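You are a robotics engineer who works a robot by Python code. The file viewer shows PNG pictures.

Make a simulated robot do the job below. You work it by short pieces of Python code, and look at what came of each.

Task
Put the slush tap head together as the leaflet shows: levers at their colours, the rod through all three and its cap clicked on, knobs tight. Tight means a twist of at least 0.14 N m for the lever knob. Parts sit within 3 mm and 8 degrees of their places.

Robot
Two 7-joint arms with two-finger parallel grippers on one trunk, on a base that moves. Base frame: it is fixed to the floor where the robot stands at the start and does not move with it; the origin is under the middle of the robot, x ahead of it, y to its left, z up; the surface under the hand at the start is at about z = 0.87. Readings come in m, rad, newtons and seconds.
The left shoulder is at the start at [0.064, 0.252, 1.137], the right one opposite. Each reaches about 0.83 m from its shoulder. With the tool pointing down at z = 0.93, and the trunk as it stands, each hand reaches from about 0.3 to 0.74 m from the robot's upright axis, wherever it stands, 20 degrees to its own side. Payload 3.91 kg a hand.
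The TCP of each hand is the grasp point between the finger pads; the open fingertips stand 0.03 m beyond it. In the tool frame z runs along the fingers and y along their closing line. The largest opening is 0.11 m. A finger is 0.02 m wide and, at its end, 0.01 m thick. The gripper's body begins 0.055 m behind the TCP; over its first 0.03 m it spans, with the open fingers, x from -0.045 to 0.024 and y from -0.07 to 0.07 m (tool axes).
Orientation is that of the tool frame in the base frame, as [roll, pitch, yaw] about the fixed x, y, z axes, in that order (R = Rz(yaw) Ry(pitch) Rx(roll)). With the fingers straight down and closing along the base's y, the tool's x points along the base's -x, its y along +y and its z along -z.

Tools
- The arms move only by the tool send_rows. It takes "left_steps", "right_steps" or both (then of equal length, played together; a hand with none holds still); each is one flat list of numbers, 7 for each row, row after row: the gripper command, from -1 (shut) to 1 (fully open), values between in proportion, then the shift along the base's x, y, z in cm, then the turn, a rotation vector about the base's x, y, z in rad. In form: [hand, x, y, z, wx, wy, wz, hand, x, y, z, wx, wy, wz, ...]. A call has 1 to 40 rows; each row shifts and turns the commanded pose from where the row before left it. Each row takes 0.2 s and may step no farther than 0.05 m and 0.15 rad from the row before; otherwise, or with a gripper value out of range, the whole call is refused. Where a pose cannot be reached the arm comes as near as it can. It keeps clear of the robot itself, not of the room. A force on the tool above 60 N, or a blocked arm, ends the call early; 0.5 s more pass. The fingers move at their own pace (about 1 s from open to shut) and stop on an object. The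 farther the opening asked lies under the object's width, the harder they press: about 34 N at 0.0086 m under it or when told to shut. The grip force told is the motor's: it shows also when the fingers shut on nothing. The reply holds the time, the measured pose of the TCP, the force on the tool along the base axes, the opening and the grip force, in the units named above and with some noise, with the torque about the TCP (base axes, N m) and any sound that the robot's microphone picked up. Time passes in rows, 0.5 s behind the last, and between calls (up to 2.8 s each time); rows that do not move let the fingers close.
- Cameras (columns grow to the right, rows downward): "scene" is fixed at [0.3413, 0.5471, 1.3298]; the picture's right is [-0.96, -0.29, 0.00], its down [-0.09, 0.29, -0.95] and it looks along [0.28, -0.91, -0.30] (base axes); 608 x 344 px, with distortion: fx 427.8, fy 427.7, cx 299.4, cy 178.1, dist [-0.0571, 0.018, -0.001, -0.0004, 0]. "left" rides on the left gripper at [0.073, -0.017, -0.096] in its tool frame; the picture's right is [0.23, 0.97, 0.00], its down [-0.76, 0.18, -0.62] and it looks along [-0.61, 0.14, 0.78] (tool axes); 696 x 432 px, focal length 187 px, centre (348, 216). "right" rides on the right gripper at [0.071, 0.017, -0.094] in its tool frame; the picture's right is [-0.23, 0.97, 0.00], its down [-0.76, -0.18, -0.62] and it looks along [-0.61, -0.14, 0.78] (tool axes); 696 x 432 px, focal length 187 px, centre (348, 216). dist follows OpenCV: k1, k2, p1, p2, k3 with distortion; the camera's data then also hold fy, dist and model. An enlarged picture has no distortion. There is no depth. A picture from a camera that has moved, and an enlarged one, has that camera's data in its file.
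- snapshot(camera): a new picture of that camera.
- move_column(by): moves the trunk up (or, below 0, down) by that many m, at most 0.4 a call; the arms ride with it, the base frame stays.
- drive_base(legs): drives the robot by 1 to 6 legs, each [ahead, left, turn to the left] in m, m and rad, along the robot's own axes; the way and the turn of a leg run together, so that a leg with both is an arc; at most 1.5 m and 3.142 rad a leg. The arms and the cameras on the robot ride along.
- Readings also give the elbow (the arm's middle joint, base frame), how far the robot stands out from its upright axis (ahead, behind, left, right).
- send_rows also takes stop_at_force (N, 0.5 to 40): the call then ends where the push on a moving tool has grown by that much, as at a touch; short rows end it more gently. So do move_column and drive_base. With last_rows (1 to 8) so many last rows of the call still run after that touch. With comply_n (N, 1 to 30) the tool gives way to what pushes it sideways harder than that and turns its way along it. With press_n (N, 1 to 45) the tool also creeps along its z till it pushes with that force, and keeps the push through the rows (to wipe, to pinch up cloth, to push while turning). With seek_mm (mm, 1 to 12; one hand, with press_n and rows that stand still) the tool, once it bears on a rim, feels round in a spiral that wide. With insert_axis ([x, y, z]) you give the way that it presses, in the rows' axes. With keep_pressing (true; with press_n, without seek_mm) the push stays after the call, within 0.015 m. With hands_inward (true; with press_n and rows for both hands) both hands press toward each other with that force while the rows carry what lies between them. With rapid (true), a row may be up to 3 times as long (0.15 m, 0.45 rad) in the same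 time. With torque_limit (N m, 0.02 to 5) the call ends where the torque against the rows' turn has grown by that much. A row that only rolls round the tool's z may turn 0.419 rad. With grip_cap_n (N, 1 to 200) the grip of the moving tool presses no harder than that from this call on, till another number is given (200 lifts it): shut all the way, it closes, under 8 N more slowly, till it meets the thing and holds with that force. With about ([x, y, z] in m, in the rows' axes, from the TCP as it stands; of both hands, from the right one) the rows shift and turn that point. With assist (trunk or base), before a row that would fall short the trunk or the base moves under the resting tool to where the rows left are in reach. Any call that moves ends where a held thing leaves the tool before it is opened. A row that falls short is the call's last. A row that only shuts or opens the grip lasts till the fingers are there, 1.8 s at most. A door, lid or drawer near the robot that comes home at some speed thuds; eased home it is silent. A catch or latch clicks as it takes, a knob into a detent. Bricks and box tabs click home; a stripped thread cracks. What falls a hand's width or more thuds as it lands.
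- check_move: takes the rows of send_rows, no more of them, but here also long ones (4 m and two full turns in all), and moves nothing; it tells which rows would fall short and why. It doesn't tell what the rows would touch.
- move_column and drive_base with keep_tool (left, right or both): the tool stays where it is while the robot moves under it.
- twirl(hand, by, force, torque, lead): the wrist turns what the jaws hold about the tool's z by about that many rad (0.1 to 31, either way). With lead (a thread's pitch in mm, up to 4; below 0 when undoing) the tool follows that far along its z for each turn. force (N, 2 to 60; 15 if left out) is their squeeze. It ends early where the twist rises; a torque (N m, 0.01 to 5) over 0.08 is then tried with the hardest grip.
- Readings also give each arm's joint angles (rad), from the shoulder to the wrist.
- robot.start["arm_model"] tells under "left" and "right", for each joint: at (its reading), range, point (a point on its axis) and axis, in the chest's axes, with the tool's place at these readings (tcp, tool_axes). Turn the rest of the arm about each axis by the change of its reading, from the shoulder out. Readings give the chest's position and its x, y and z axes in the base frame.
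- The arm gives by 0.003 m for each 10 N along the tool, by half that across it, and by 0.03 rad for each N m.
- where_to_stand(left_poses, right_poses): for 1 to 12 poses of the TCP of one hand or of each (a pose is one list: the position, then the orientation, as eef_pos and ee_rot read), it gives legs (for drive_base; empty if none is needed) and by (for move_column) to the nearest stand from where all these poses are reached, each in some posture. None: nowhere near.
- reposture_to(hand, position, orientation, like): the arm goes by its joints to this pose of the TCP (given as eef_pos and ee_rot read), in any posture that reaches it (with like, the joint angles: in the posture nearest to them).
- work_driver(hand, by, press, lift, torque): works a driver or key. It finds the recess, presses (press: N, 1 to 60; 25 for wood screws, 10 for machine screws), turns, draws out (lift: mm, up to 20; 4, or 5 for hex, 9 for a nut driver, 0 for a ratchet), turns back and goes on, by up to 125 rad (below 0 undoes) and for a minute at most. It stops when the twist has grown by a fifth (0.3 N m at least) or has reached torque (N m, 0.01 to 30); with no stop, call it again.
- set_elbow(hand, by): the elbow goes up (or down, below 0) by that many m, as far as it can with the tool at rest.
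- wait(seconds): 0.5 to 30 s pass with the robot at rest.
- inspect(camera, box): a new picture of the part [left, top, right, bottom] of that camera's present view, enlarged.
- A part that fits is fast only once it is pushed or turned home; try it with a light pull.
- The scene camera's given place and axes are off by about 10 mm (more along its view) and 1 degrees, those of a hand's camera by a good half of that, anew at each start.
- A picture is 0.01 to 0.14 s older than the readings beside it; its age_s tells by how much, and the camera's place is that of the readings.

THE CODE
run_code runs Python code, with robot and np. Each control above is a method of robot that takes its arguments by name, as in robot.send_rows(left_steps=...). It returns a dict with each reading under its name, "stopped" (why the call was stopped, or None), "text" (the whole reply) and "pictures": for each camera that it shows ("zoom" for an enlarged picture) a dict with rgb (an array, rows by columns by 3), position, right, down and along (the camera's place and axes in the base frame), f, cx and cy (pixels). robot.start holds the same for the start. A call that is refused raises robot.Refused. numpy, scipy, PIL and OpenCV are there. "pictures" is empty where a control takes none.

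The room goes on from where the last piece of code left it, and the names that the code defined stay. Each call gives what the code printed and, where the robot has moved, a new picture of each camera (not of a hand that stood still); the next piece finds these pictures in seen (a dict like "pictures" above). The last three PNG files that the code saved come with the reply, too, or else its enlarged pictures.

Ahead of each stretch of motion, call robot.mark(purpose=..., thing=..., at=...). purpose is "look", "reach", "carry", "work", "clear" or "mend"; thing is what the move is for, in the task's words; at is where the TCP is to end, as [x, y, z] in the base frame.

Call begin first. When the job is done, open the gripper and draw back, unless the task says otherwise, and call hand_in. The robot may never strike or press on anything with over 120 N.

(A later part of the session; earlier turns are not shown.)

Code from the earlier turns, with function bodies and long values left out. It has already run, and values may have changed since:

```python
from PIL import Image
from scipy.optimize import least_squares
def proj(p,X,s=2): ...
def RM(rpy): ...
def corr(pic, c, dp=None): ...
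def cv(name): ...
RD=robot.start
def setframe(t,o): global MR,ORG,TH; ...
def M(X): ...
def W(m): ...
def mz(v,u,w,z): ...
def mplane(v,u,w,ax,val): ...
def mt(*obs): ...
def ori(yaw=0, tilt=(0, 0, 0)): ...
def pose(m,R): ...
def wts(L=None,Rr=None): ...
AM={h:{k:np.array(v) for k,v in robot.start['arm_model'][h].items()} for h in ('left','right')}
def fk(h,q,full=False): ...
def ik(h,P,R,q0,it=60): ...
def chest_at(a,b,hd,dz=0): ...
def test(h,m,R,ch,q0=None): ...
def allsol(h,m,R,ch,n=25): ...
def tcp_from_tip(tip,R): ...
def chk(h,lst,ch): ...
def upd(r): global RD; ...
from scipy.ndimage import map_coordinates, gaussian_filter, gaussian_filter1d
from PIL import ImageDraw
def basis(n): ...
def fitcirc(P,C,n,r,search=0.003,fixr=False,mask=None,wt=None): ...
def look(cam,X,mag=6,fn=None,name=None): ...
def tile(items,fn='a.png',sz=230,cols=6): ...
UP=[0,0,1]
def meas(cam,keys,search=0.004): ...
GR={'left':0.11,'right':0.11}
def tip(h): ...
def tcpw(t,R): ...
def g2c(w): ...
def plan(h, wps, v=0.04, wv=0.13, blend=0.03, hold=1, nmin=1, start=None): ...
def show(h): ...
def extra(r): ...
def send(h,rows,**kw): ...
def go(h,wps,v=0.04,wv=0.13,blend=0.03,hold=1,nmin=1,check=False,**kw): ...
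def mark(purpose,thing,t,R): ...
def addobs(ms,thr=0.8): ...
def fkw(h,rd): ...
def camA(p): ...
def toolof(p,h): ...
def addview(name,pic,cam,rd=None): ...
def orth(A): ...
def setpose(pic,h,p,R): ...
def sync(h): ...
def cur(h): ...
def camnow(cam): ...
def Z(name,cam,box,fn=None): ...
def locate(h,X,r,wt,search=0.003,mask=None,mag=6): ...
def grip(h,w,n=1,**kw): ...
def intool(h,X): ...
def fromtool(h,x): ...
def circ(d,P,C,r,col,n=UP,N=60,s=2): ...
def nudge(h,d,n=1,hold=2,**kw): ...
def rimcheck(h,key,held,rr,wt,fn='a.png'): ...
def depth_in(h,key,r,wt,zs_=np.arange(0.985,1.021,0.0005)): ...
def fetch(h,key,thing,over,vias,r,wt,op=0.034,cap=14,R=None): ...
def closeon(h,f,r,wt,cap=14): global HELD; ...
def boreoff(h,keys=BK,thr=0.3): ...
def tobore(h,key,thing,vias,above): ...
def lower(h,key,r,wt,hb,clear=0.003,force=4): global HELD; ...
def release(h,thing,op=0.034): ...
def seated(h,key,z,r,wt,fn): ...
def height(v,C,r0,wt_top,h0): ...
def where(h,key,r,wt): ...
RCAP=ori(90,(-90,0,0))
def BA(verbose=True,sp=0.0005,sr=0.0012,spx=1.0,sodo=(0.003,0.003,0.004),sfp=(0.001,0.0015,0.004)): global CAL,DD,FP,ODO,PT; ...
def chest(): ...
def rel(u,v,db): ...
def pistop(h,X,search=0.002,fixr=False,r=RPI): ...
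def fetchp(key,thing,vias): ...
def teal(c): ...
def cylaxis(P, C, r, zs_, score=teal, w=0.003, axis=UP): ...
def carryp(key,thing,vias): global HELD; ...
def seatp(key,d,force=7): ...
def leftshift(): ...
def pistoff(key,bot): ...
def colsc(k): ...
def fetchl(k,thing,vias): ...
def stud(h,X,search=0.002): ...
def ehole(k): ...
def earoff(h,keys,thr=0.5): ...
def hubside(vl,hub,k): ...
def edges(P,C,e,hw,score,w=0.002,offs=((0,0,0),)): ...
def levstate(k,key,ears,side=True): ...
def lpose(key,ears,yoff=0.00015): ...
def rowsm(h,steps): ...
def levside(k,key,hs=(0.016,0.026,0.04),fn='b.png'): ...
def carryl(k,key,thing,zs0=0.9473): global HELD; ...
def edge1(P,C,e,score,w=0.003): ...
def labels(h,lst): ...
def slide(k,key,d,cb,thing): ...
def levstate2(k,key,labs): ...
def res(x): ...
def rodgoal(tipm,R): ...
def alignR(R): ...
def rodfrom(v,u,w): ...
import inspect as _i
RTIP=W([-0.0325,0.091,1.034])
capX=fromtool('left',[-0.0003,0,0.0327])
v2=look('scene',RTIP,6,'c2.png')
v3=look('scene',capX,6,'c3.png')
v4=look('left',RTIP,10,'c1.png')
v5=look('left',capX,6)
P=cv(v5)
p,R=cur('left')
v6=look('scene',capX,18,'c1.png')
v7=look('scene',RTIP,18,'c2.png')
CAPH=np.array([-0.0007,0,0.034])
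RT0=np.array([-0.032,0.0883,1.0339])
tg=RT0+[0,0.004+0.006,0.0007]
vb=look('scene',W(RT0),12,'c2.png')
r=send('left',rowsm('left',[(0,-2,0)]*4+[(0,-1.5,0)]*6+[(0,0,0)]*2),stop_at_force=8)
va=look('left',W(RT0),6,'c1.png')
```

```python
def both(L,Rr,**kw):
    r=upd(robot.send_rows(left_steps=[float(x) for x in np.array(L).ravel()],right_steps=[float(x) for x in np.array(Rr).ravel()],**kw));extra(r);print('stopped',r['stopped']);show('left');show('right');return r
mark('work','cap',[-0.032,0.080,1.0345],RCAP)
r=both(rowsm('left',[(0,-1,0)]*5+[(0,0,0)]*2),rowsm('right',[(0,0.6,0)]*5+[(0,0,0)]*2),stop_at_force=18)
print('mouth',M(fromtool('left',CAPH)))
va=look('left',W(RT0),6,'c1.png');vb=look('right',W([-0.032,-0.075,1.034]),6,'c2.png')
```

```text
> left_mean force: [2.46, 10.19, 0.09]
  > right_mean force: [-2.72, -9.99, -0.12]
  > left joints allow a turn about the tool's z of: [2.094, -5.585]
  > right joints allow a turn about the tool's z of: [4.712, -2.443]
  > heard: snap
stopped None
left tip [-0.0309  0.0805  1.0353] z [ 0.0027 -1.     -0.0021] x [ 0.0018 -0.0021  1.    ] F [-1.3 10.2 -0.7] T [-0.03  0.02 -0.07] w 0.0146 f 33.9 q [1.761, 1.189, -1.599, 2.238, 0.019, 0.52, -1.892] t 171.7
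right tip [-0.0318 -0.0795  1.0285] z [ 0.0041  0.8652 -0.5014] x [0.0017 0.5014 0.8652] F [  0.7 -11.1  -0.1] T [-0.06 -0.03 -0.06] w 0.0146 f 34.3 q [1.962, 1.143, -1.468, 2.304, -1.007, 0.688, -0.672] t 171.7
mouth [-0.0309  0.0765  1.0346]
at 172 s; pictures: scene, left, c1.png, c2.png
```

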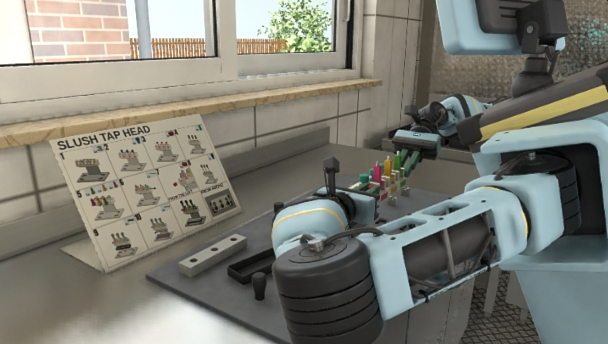

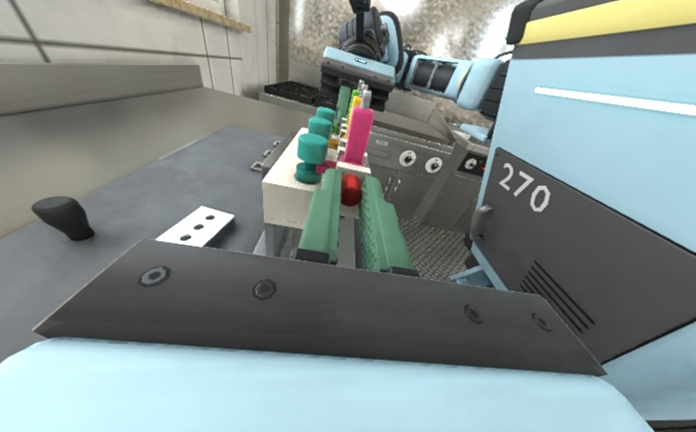

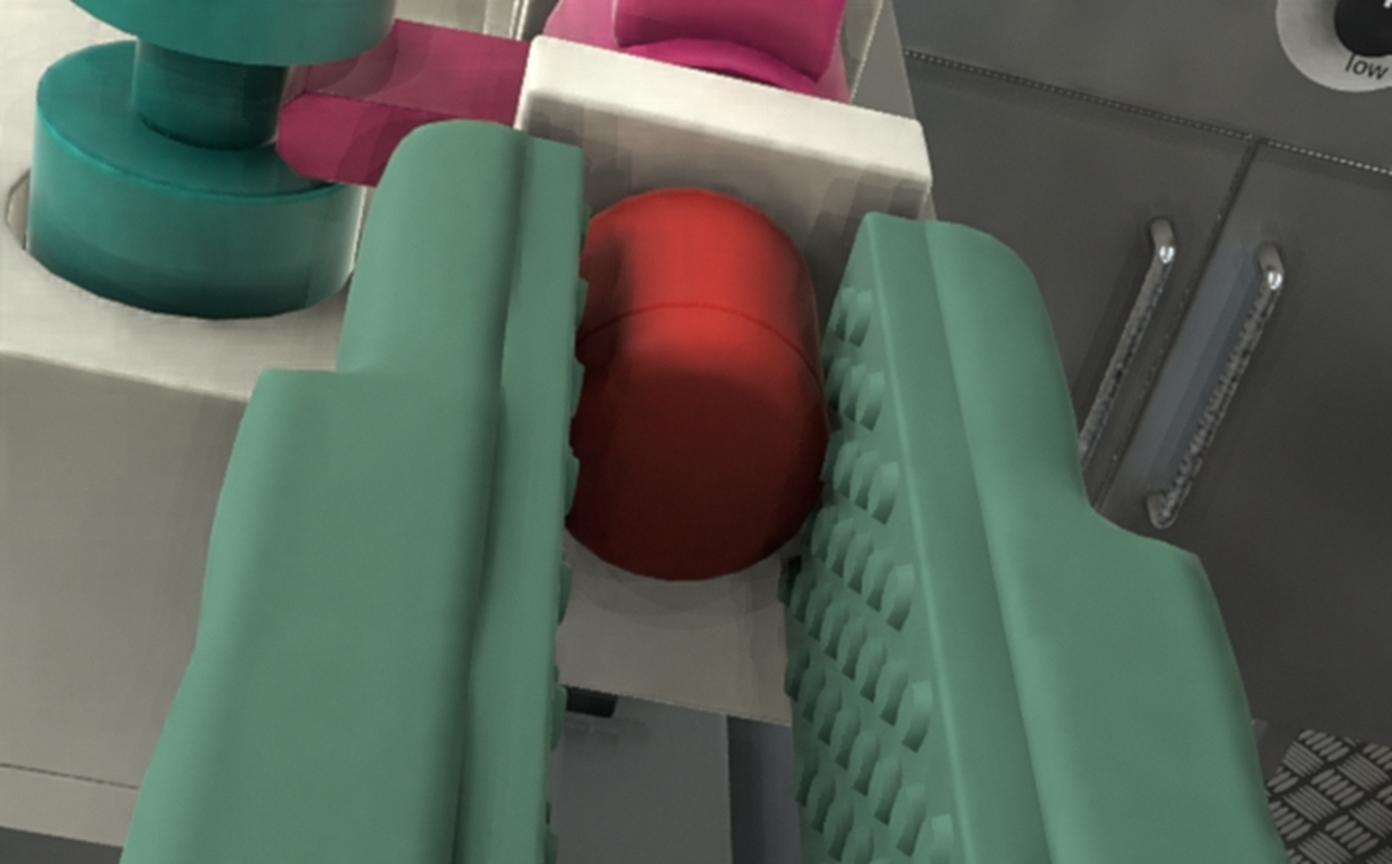

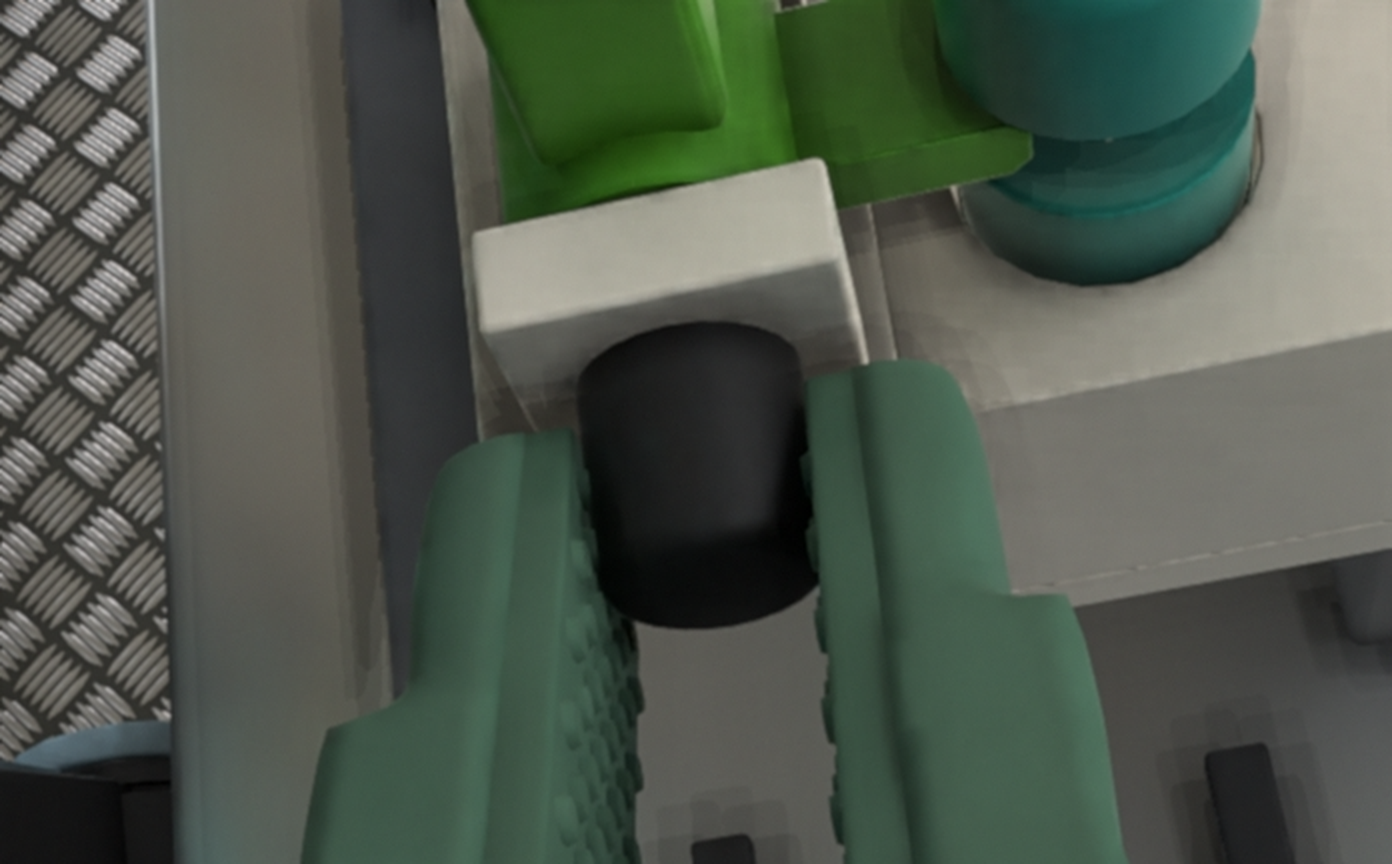

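```python
mark('work','cap',[-0.032,0.081,1.0345],RCAP)
r=both(rowsm('left',[(0,1.2,0)]*4+[(0,0,0)]*3),rowsm('right',[(0,-0.85,0)]*4+[(0,0,0)]*3))
print('mouth',M(fromtool('left',CAPH)))
va=look('left',W(RT0),6,'c1.png')
```

```text
> left_mean force: [-0.3, -1.27, 0.36]
  > right_mean force: [0.44, -2.04, -0.23]
  > left joints allow a turn about the tool's z of: [2.094, -5.585]
  > right joints allow a turn about the tool's z of: [4.538, -2.443]
stopped None
left tip [-0.0327  0.0812  1.035 ] z [ 0.0031 -1.     -0.0015] x [ 0.0013 -0.0015  1.    ] F [ 0.2 -1.5  0. ] T [-0.03 -0.04  0.  ] w 0.0146 f 34.1 q [1.756, 1.192, -1.595, 2.241, 0.019, 0.52, -1.894] t 173.2
right tip [-0.032  -0.08    1.0288] z [ 0.0014  0.8661 -0.4998] x [-0.0006  0.4998  0.8661] F [-0.2 -0.6  0.4] T [-0.07 -0.02  0.04] w 0.0146 f 34.0 q [1.958, 1.141, -1.468, 2.306, -1.005, 0.688, -0.675] t 173.2
mouth [-0.0327  0.0772  1.0342]
at 173 s; pictures: scene, left, c1.png
```

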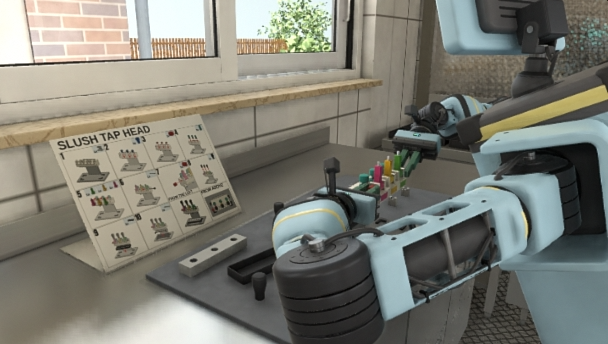

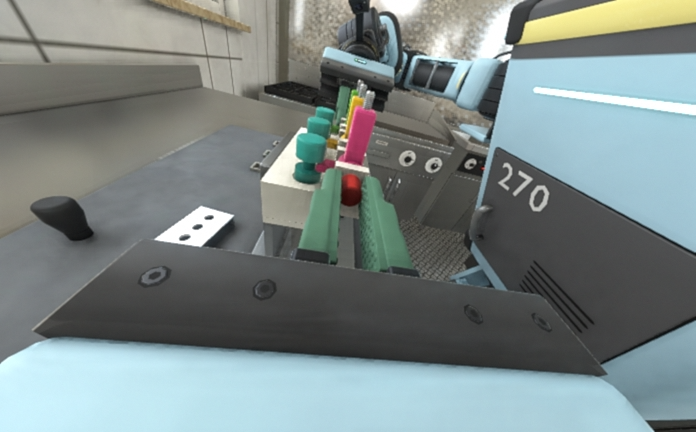

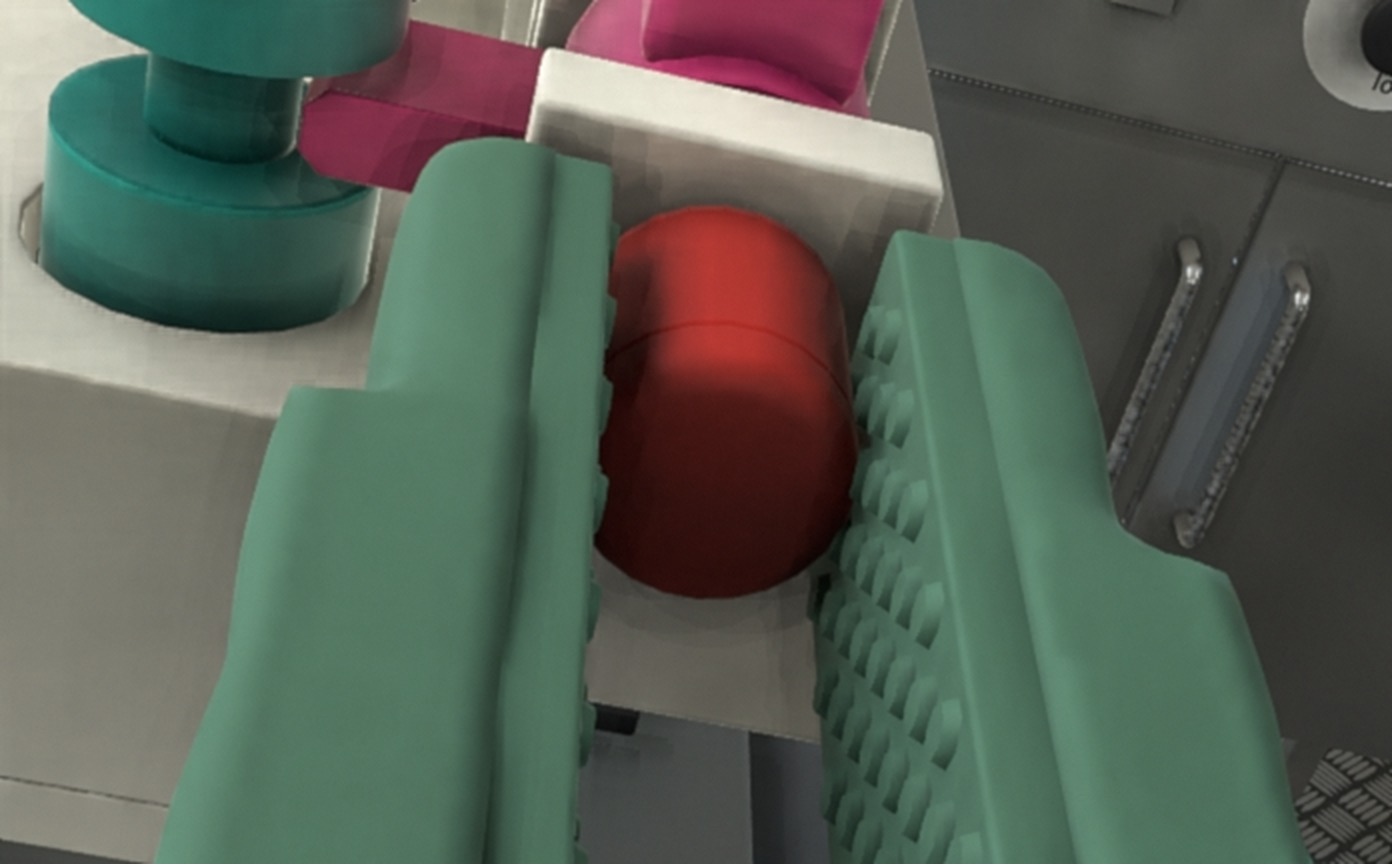

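```python
r=send('left',rowsm('left',[(0,0.6,0)]*2+[(0,0,0)]*3));show('right')
print('mouth',M(fromtool('left',CAPH)))
```

```text
> left_mean force: [-0.95, -2.26, 0.17]
  > right_mean force: [0.37, -1.45, 0.06]
  > left joints allow a turn about the tool's z of: [2.094, -5.585]
left tip [-0.0326  0.0813  1.0349] z [ 0.001  -1.     -0.0015] x [ 0.0008 -0.0015  1.    ] F [ 0.5 -2.8 -0.3] T [-0.01  0.01 -0.03] w 0.0146 f 34.7 q [1.758, 1.19, -1.595, 2.239, 0.017, 0.522, -1.892] t 174.3
right tip [-0.0325 -0.0801  1.0283] z [ 0.0019  0.8666 -0.4991] x [0.0003 0.4991 0.8666] F [ 1.5 -0.9  0.8] T [-0.05 -0.04 -0.02] w 0.0146 f 33.6 q [1.96, 1.143, -1.468, 2.306, -1.005, 0.686, -0.674] t 174.3
mouth [-0.0326  0.0773  1.0342]
at 174 s; pictures: scene, left
```

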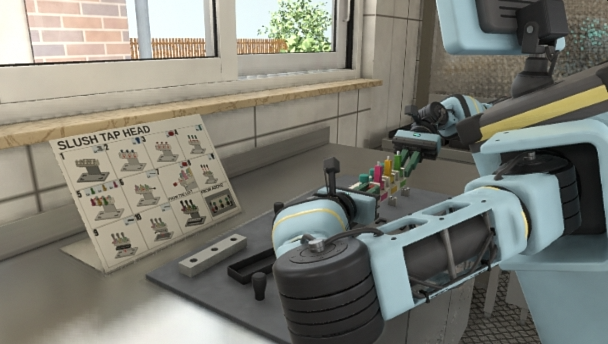

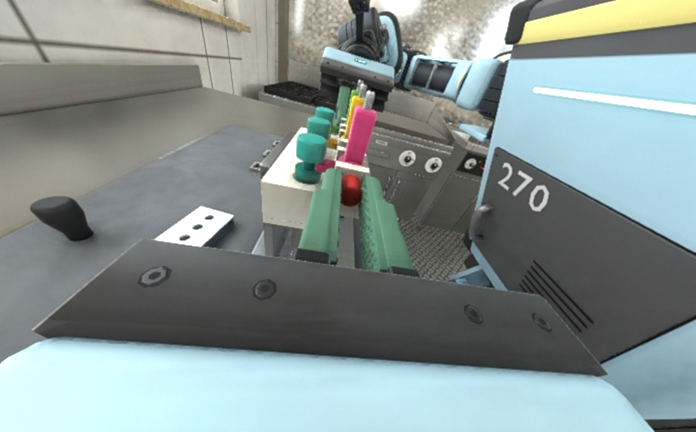

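```python
K3=np.array([0.242,0.046,0.906])
k3l=look('left',W(K3),7,'c1.png');k3s=look('scene',W(K3),10,'c2.png');k1s=look('scene',W([0.057,0.352,0.906]),7,'c3.png');print(k3l,k3s,k1s)
```

```text
v270 v271 v272
at 174 s; pictures: c1.png, c2.png, c3.png
```

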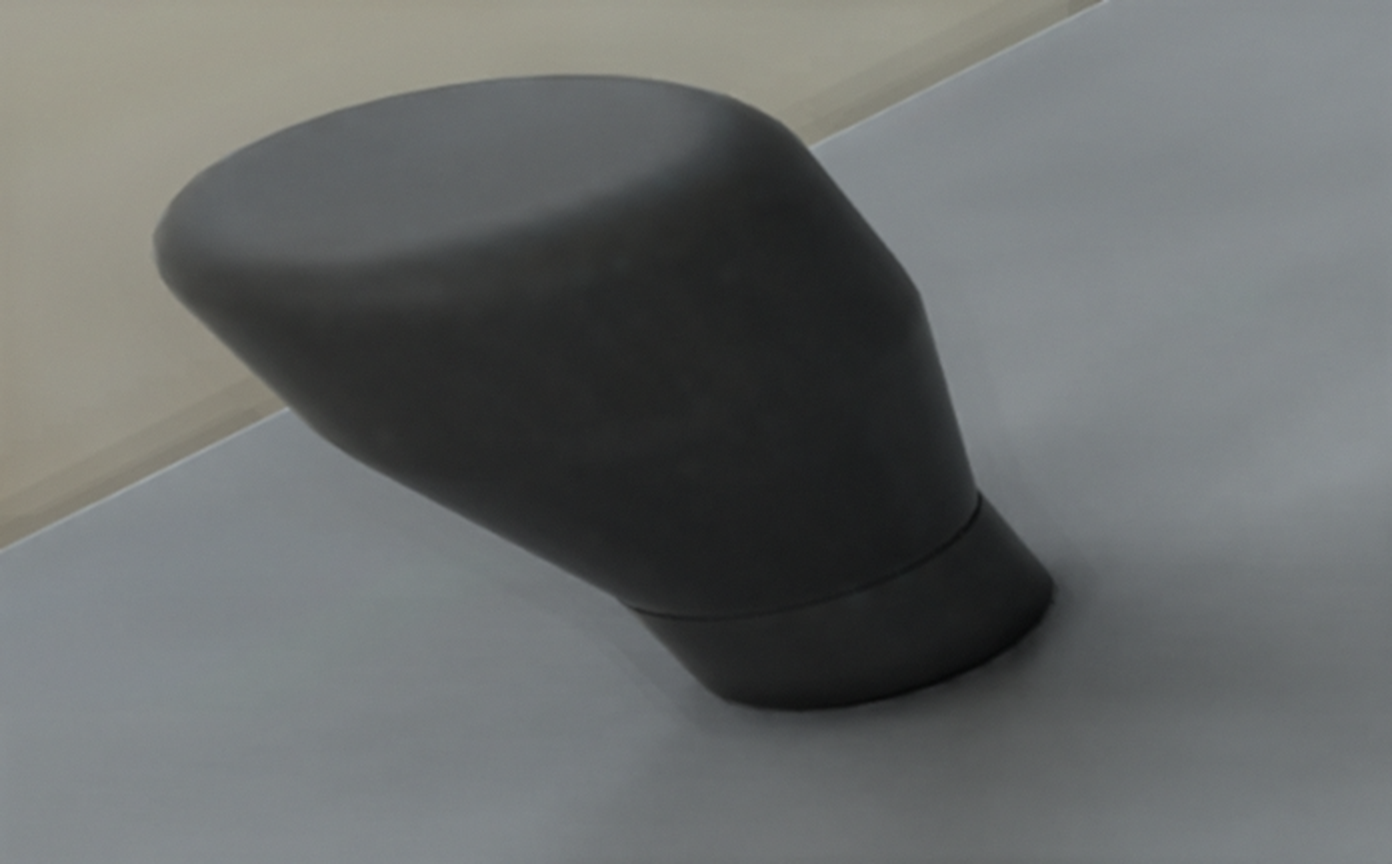

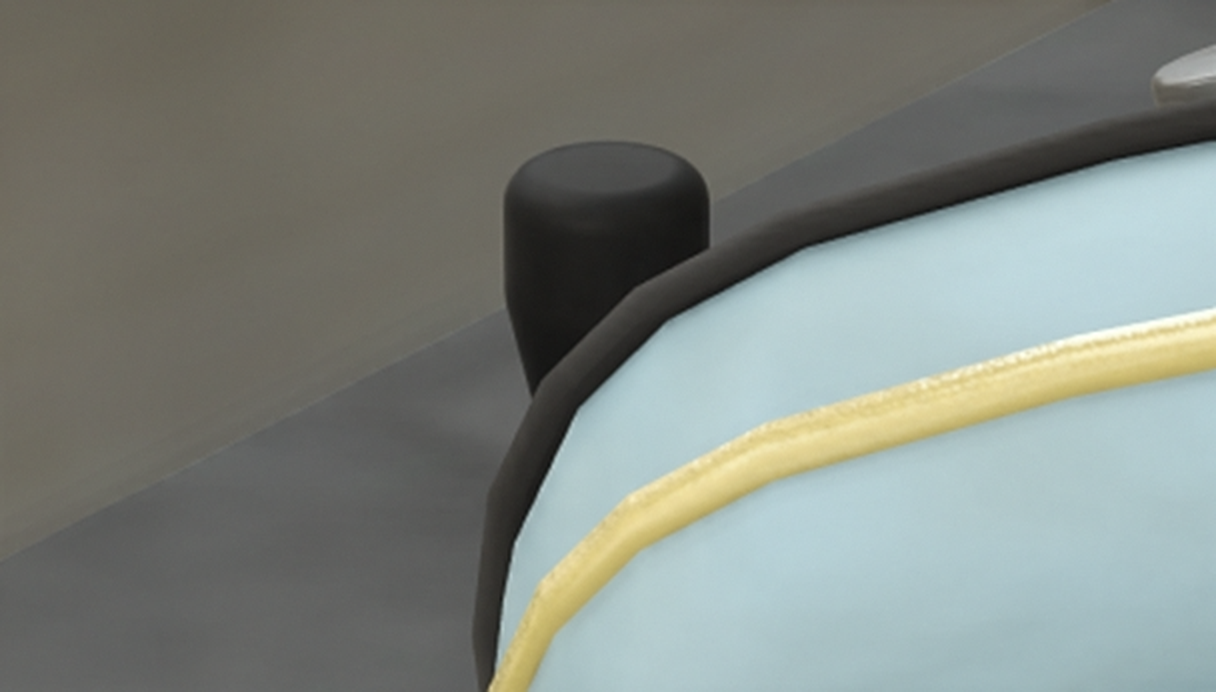

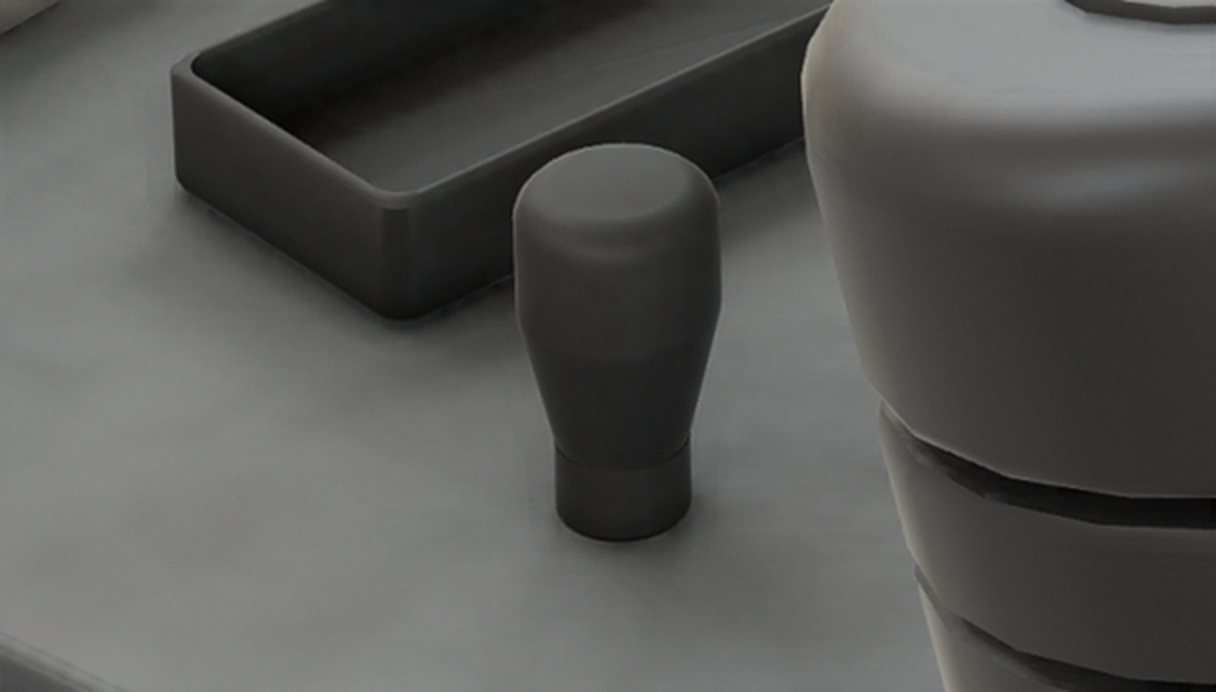

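```python
import cv2
def knobprof(x=None):
    rf,hf,rt,hc,H=x if x is not None else KP
    return np.array([(0,rf),(hf,rf),(hc,rt),(H-0.004,rt),(H-0.0012,rt-0.0012),(H,rt-0.0035)])
KP=[0.008,0.010,0.012,0.030,0.048]
def silpts(P,C,ax,prof):
    # silhouette samples: returns (h-index param, angle) pairs
    n,e1,e2=basis(ax);a=np.linspace(0,2*np.pi,180,endpoint=False);D=np.cos(a)[:,None]*e1+np.sin(a)[:,None]*e2
    H,Wd=P['rgb'].shape[:2];S=3;m=np.zeros((H*S,Wd*S),np.uint8)
    rings=[proj(P,C+n*h+r*D,S) for h,r in prof]
    for i in range(len(prof)-1): cv2.fillConvexPoly(m,cv2.convexHull(np.round((np.vstack(rings[i:i+2])-0.5)*16).astype(np.int32)),1,shift=4)
    dt=cv2.distanceTransform(m,cv2.DIST_L2,5);g=gaussian_filter(m.astype(float),6);gy,gx=np.gradient(g)
    out=[]
    for t in np.r_[np.arange(0,len(prof)-1,0.1),len(prof)-1]:
        h=np.interp(t,np.arange(len(prof)),prof[:,0]);r=np.interp(t,np.arange(len(prof)),prof[:,1])
        uv=proj(P,C+n*h+r*D,S);ok=(uv[:,0]>20)&(uv[:,0]<Wd*S-20)&(uv[:,1]>20)&(uv[:,1]<H*S-20)
        d=map_coordinates(dt,[uv[:,1]-0.5,uv[:,0]-0.5],order=1,mode='nearest')
        idx=[j for j in range(180) if ok[j] and d[j]<2.0 and (abs(t-round(t))<1e-6 and j%3==0 or (d[j]<=d[j-1] and d[j]<=d[(j+1)%180]))]
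        for j in idx:
            nn=-np.array([gx[int(uv[j,1]),int(uv[j,0])],gy[int(uv[j,1]),int(uv[j,0])]]);out.append((t,a[j],*(nn/(np.linalg.norm(nn)+1e-12))))
    return np.array(out)
def silX(C,ax,prof,s):
    n,e1,e2=basis(ax);h=np.interp(s[:,0],np.arange(len(prof)),prof[:,0]);r=np.interp(s[:,0],np.arange(len(prof)),prof[:,1])
    return C+n*h[:,None]+r[:,None]*(np.cos(s[:,1:2])*e1+np.sin(s[:,1:2])*e2)
def fitknob(views,C,ax=UP,free='xy',shape=False,ws=(0.004,0.002,0.001,0.0006),fn=None,hmax=None):
    C=np.array(C,float);ax=np.array(ax,float);kp=np.array(KP,float)
    Ps=[cv(v) for v in views];ims=[gaussian_filter(np.log(P['rgb'].astype(float).mean(2)+20),0.8) for P in Ps]
    def unp(x):
        dC=x[:3]*[1,1,'z' in free];a=ax+(x[3:5]@np.array(basis(ax)[1:]))*20*('t' in free)
        return C+dC,a/np.linalg.norm(a),kp+x[5:]*shape
    for w in ws:
        dat=[]
        for P,im in zip(Ps,ims):
            s=silpts(P,C,ax,knobprof(kp))
            if hmax is not None: s=s[s[:,0]<=hmax]
            X=silX(C,ax,knobprof(kp),s);uv=proj(P,X,1);sc=np.linalg.norm(proj(P,X+1e-3*P['right'],1)-uv,axis=1)*1e3*0.8
            ts=np.linspace(-w,w,41);q=uv[:,None]+s[:,None,2:]*(ts[None,:,None]*sc[:,None,None])
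            g=gaussian_filter1d(map_coordinates(im,[q[...,1]-0.5,q[...,0]-0.5],order=1,mode='nearest'),1.5,axis=1,order=1,mode='nearest')
            mx=g.max(1,keepdims=True);wg=np.clip(g-0.6*mx,0,None)+1e-12;t=(wg*ts).sum(1)/wg.sum(1)
            ok=(mx[:,0]>0.2*np.percentile(mx,70))&(np.abs(t)<0.85*w)
            dat.append((P,s[ok],(uv+s[:,2:]*(t*sc)[:,None])[ok],sc[ok]))
        def res(x):
            c,a,k=unp(x);return np.r_[np.concatenate([((proj(P,silX(c,a,knobprof(k),s),1)-e)*s[:,2:]).sum(1)/sc/max(0.00012,w/8) for P,s,e,sc in dat]),x*30]
        sol=least_squares(res,np.zeros(10),loss='cauchy',x_scale=1e-3);C,ax,kp=unp(sol.x)
    print(' knob foot',M(C),'axis',np.round(ax@MR,3),'kp',np.round(kp*1000,1) if shape else '','inl %.2f'%(np.abs(sol.fun[:-10])<2).mean())
    if fn:
        T=[]
        for P,s,e,sc in dat:
            s=silpts(P,C,ax,knobprof(kp));im=Image.fromarray(P['rgb']).convert('RGB');d=ImageDraw.Draw(im)
            for u,v in proj(P,silX(C,ax,knobprof(kp),s),1): d.point([u,v],fill=(255,255,0))
            T.append(im)
        out=Image.new('RGB',(sum(t.width for t in T),max(t.height for t in T)));x=0
        for t in T: out.paste(t,(x,0));x+=t.width
        out.save(fn)
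    return C,ax,kp
print(mz(k3l,845,620,0.8815),mz(k1s,623,503,0.8815),mt((k3l,470,165),(k3s,606,170)))
C1,_,kp1=fitknob([k1s],W(mz(k1s,623,503,0.8815)),shape=True,fn='c1.png')
C3,_,kp3=fitknob([k3l,k3s],W(mz(k3l,855,610,0.8815)),free='xyz',shape=True,fn='c2.png')
```

```text
[0.2484 0.0434 0.8815] [0.0557 0.3523 0.8815] (array([0.2434, 0.0444, 0.9297]), [0.0, 0.0])
 knob foot [0.0555 0.3523 0.8815] axis [0. 0. 1.] kp [ 8.8 10.8 12.8 28.1 52.1] inl 0.83
 knob foot [0.2429 0.0451 0.8835] axis [0. 0. 1.] kp [ 8.8 10.5 13.3 29.8 46.9] inl 0.71
at 174 s; pictures: c1.png, c2.png
```

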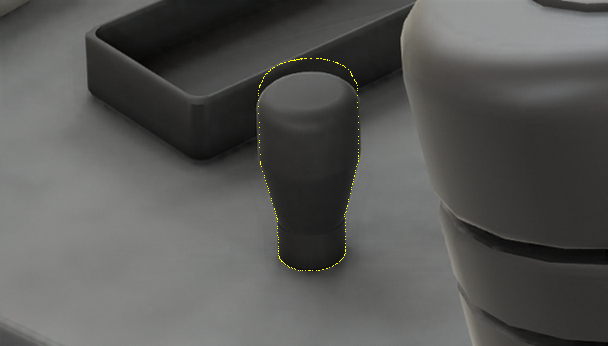

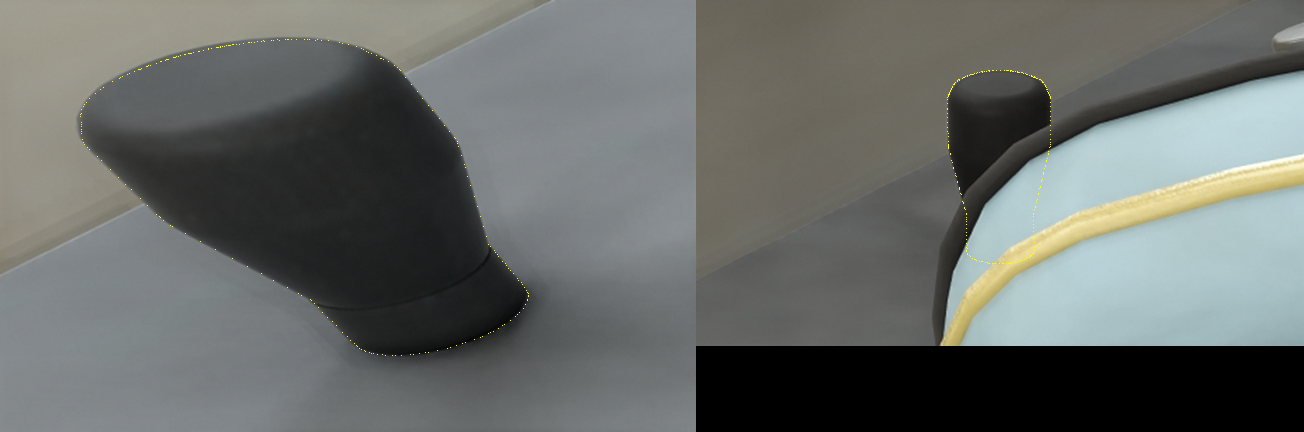

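```python
KP=[0.0087,0.0105,0.013,0.029,0.048]
src=_i.getsource(fitknob).replace("g=gaussian_filter1d(map_coordinates(im,[q[...,1]-0.5,q[...,0]-0.5],order=1,mode='nearest'),1.5,axis=1,order=1,mode='nearest')","g=gaussian_filter1d(map_coordinates(im,[q[...,1]-0.5,q[...,0]-0.5],order=1,mode='nearest'),1.5,axis=1,order=1,mode='nearest');g=np.maximum(g,-0.6*g)")
exec(src)
C1,_,kp1=fitknob([k1s],C1,shape=True,ws=(0.002,0.001,0.0006))
RK=ori(120)
K3t=np.array([0.2433,0.0446,0.906])
wl=[([-0.032,0.11,1.037],RCAP,0.034),([0.02,0.135,1.075],ori(95,(-50,0,0)),0.04),([0.14,0.10,1.05],ori(110,(-10,0,0)),0.046),(K3t+[0,0,0.075],RK,0.046),(K3t+[0,0,0.045],RK,0.046)]
wr=[([-0.032,-0.105,1.043],None,0.034),([0.05,-0.20,1.055],None,0.034)]
go('left',wl,check=True);go('right',wr,check=True)
ch=chest();q=RD['left_joint angles']
for nm,t,R in [('K3',K3t,RK),('G',[-0.032,-0.053,1.11],ori(180)),('Y',[-0.032,0.002,1.11],ori(180)),('P',[-0.032,0.057,1.11],ori(180)),('P90',[-0.032,0.057,1.11],ori(90)),('K2',[0.004,0.32,0.906],ori(180))]:
    s=test('left',np.array(t)+[0,0,0.03],R,ch,q);print(nm,np.round(s[0],2),np.round(s[1:],3));q=s[0]
print(AM['left']['range'])
```

```text
knob foot [0.0555 0.3523 0.8815] axis [0. 0. 1.] kp [ 8.8 10.8 13.5 30.7 47.8] inl 0.91
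19 rows; every row is in reach
7 rows; every row is in reach
K3 [ 2.09 -0.05 -1.78  0.63 -1.37  1.49 -0.38] [0.    0.    0.356]
G [ 2.54  0.08 -1.5   1.63 -1.07  1.64  1.58] [0.    0.    0.369]
Y [ 2.53  0.25 -1.49  1.78 -1.07  1.65  1.58] [0.    0.    0.355]
P [ 2.52  0.41 -1.49  1.91 -1.06  1.67  1.54] [0.    0.    0.333]
P90 [ 2.51  0.41 -1.47  1.91 -1.07  1.68 -0.02] [0.    0.    0.322]
K2 [ 2.04  1.2  -1.59  2.15 -1.59  1.55  0.96] [0.    0.    0.361]
[[-1.1519  2.9671]
 [-0.4014  2.5656]
 [-2.5656  2.5656]
 [ 0.0349  2.5133]
 [-2.8623  2.8623]
 [-2.0071  2.0071]
 [-3.002   3.002 ]]
at 174 s; pictures: scene
```

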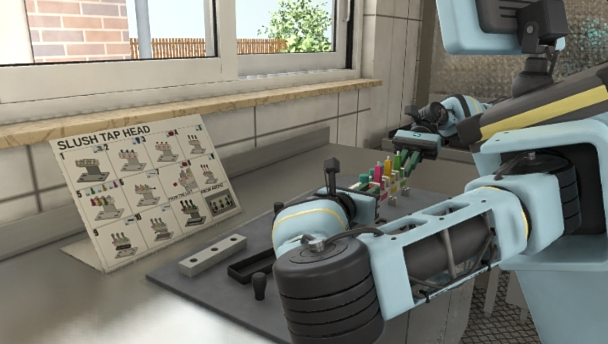

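```python
def links(h,q,ch=None):
    ch=ch or chest();P,RT_,ax,pt=fk(h,q,True);return np.array([M(ch[0]+ch[1]@p) for p in list(pt)+[P]])
q=test('left',K3t+[0,0,0.0],RK,ch,RD['left_joint angles'])[0]
print(np.round(q,2));print(np.round(links('left',q),3))
q=test('left',K3t+[0,0,0.03],RK,ch,RD['left_joint angles'])[0]
print(np.round(q,2));print(np.round(links('left',q),3))
print(np.round(links('left',RD['left_joint angles']),3),tip('left'))
```

```text
[ 2.04 -0.05 -1.78  0.62 -1.4   1.45 -0.39]
[[-0.347  0.185  1.134]
 [-0.347  0.255  1.134]
 [-0.248  0.249  1.134]
 [-0.016  0.208  1.128]
 [ 0.079  0.172  1.121]
 [ 0.243  0.045  1.096]
 [ 0.243  0.045  1.041]
 [ 0.243  0.045  0.906]]
[ 2.09 -0.05 -1.78  0.63 -1.37  1.49 -0.38]
[[-0.347  0.185  1.134]
 [-0.347  0.255  1.134]
 [-0.248  0.25   1.14 ]
 [-0.016  0.21   1.145]
 [ 0.079  0.173  1.143]
 [ 0.243  0.045  1.126]
 [ 0.243  0.045  1.071]
 [ 0.243  0.045  0.936]]
[[-0.347  0.185  1.134]
 [-0.347  0.255  1.134]
 [-0.312  0.347  1.124]
 [-0.202  0.552  1.091]
 [-0.131  0.482  1.068]
 [-0.032  0.301  1.035]
 [-0.032  0.246  1.035]
 [-0.032  0.111  1.035]] [-0.0326  0.0813  1.0349]
at 174 s; pictures: none, as the robot has not moved
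```

```python
mark('clear','cap and rod',[-0.032,0.11,1.037],RCAP)
GR['left']=GR['right']=0.034
both([[g2c(0.034),0,0,0,0,0,0]],[[g2c(0.034),0,0,0,0,0,0]])
L,gl=plan('left',wl,hold=2,blend=0.025);Rr,gr=plan('right',wr,v=0.03,hold=1)
Rr=np.vstack([Rr]+[Rr[-1:]]*(len(L)-len(Rr)))
mark('reach','lever knob',K3t+[0,0,0.045],RK)
GR['left']=gl;GR['right']=gr
both(L,Rr)
k3b=look('left',W(K3t),5);k3c=look('scene',W(K3t),10)
C3,_,kp=fitknob([k3b,k3l,k3s],W([0.2433,0.0446,0.8815]),free='xyz',shape=True,ws=(0.003,0.002,0.001,0.0006))
C3,_,_=fitknob([k3b],W([0.2433,0.0446,0.8815]),ws=(0.003,0.002,0.001,0.0006),fn='c1.png')
vs=look('scene',W([-0.032,0.03,1.05]),6,'c2.png');vr=look('right',W([-0.032,0,1.06]),4,'c3.png')
```

```text
> left_mean force: [-0.26, -0.98, -0.12]
  > right_mean force: [0.39, -0.5, 0.06]
  > left joints allow a turn about the tool's z of: [2.094, -5.585]
  > right joints allow a turn about the tool's z of: [4.538, -2.443]
stopped None
left tip [-0.032   0.0828  1.035 ] z [ 0.0013 -1.     -0.0023] x [ 0.0013 -0.0023  1.    ] F [-0.1 -0.2 -0.2] T [-0.    0.01 -0.01] w 0.0335 f 0.0 q [1.758, 1.197, -1.595, 2.239, 0.017, 0.527, -1.892] t 175.0
right tip [-0.0333 -0.0791  1.0286] z [ 0.0017  0.8664 -0.4993] x [-0.001   0.4993  0.8664] F [ 0.7 -0.3 -0.6] T [ 0.01 -0.01 -0.01] w 0.0346 f 0.1 q [1.96, 1.141, -1.468, 2.309, -1.009, 0.684, -0.67] t 175.0
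  > left_mean force: [0.25, -0.28, -0.1]
  > right_mean force: [0.0, 0.04, 0.2]
  > left joints allow a turn about the tool's z of: [2.618, -3.491]
  > right joints allow a turn about the tool's z of: [4.538, -2.094]
stopped None
left tip [0.2426 0.0441 0.9513] z [ 0.0017 -0.0004 -1.    ] x [ 0.4969 -0.8678  0.0012] F [-0.5  0.6 -0.4] T [0.01 0.02 0.01] w 0.0467 f 0.0 q [2.279, -0.098, -2.182, 0.625, -0.913, 1.422, -0.454] t 179.2
right tip [ 0.0518 -0.2     1.0561] z [ 0.0015  0.8663 -0.4995] x [0.     0.4995 0.8663] F [ 0.6 -0.   0.6] T [ 0.02 -0.    0.02] w 0.0346 f 0.1 q [1.96, 1.232, -1.386, 1.892, -0.672, 1.079, -1.098] t 179.2
 knob foot [0.244  0.0437 0.8823] axis [0. 0. 1.] kp [ 9.  10.6 13.3 29.4 47.3] inl 0.74
 knob foot [0.244  0.044  0.8815] axis [0. 0. 1.] kp  inl 0.58
at 179 s; pictures: scene, right, left, c1.png, c2.png, c3.png
```

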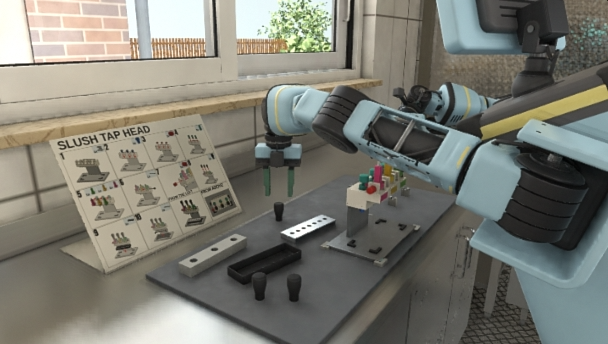

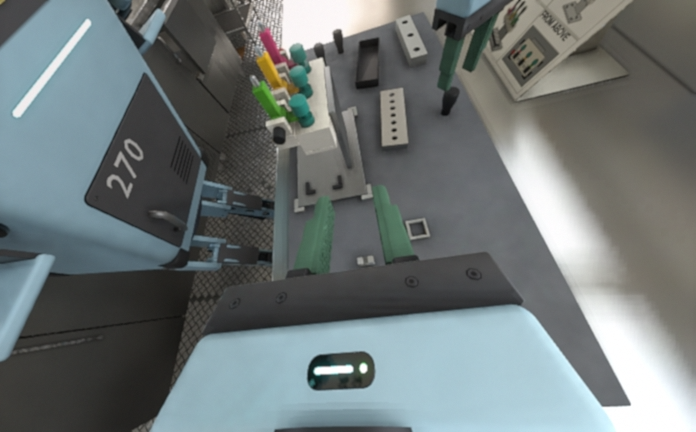

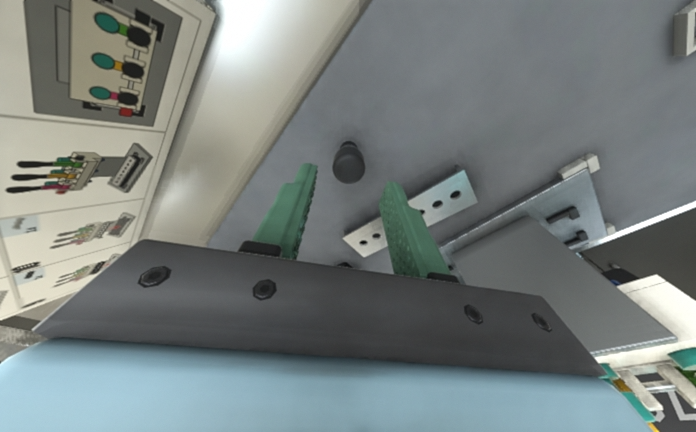

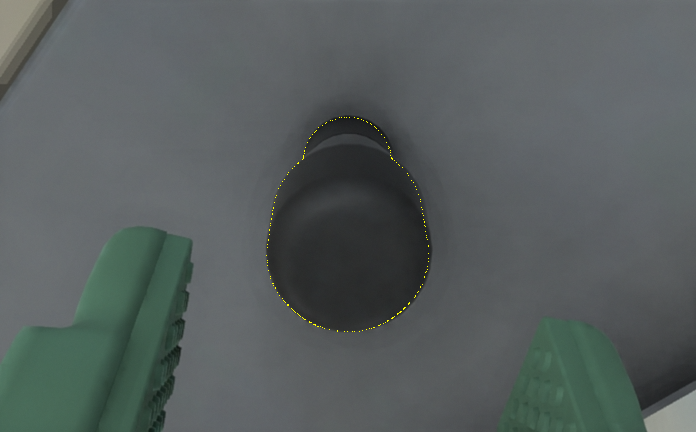

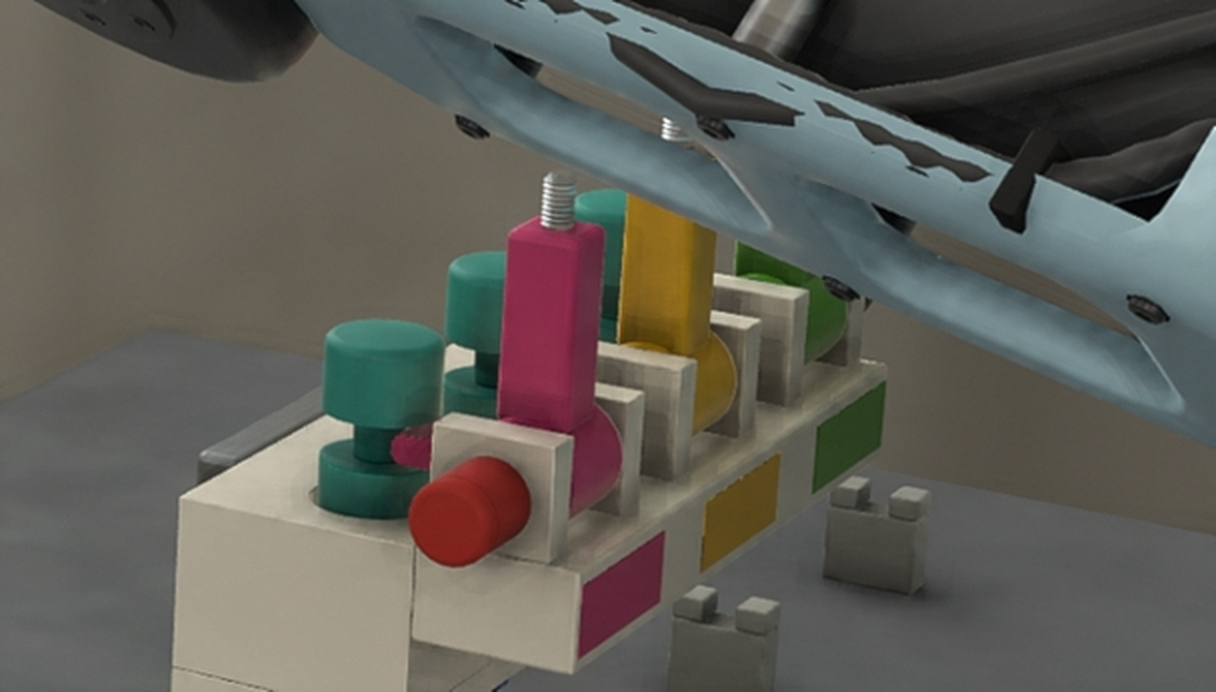

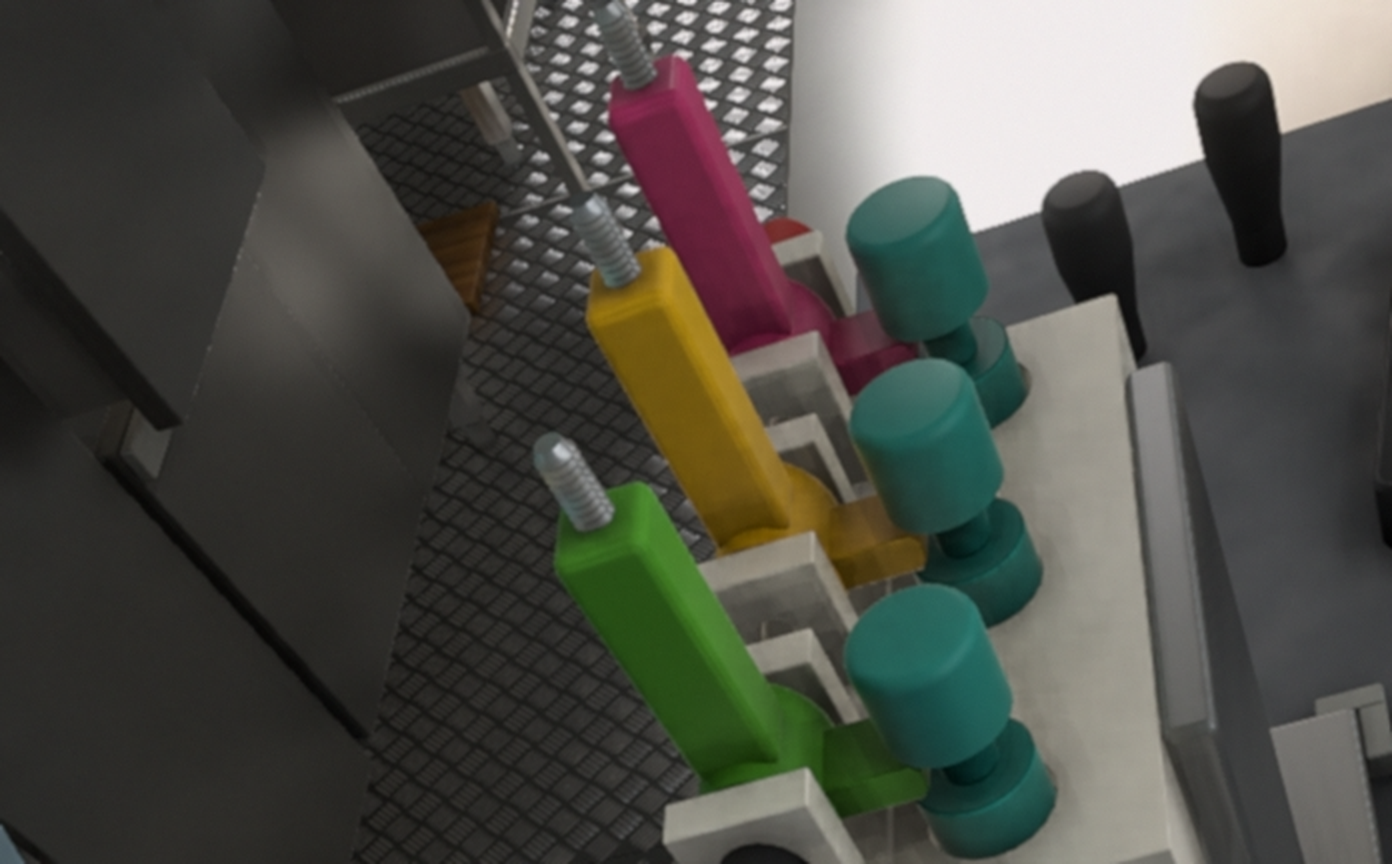

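```python
KP=[0.009,0.0106,0.0132,0.0295,0.0478]
k2s=look('scene',W([0.004,0.32,0.906]),8);k1s2=look('scene',W([0.0555,0.3523,0.906]),8)
k2r=look('right',W([0.004,0.32,0.906]),14);k1r=look('right',W([0.0555,0.3523,0.906]),14)
trs=look('scene',W([0.118,0.255,0.895]),6,'c2.png');grs=look('scene',W([0.1405,0.0572,0.895]),8);lms=look('scene',W([-0.02,0.0,0.891]),8,'c3.png')
trr=look('right',W([0.118,0.255,0.895]),7);grr=look('right',W([0.1405,0.0572,0.895]),6);lmr=look('right',W([-0.02,-0.08,0.891]),7)
print(trs,grs,lms,trr,grr,lmr)
C2,_,_=fitknob([k2s,k2r],W([0.004,0.32,0.8815]))
C1,_,_=fitknob([k1s2,k1r],C1)
K3t=np.array([0.244,0.0439,0.906])
mark('reach','lever knob',K3t,RK)
go('left',[(K3t+[0,0,0.02],RK),(K3t,RK)],v=0.02,hold=1,stop_at_force=8) if False else go('left',[(K3t+[0,0,0.02],RK),(K3t,RK)],v=0.02,hold=2)
k3d=look('left',W(K3t),5)
C3,_,_=fitknob([k3d],W([0.244,0.0439,0.8815]),ws=(0.002,0.001,0.0006),fn='c1.png');print(intool('left',C3))
```

```text
v281 v282 v283 v284 v285 v286
 knob foot [0.0018 0.3196 0.8815] axis [0. 0. 1.] kp  inl 0.66
 knob foot [0.0558 0.3521 0.8815] axis [0. 0. 1.] kp  inl 0.62
  > left_mean force: [0.28, -0.24, 0.5]
  > right_mean force: [-0.07, 0.21, -0.1]
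  > left joints allow a turn about the tool's z of: [2.618, -3.491]
left tip [0.2442 0.0434 0.9054] z [ 0.0024 -0.0003 -1.    ] x [ 0.4971 -0.8677  0.0014] F [-0.2  0.2  0.2] T [ 0.03 -0.01  0.02] w 0.0467 f 0.0 q [2.201, -0.108, -2.194, 0.609, -0.942, 1.361, -0.454] t 180.4
 knob foot [0.2436 0.0443 0.8815] axis [0. 0. 1.] kp  inl 0.77
[-0.0012  0.0001  0.0539]
at 180 s; pictures: scene, left, c2.png, c3.png, c1.png
```

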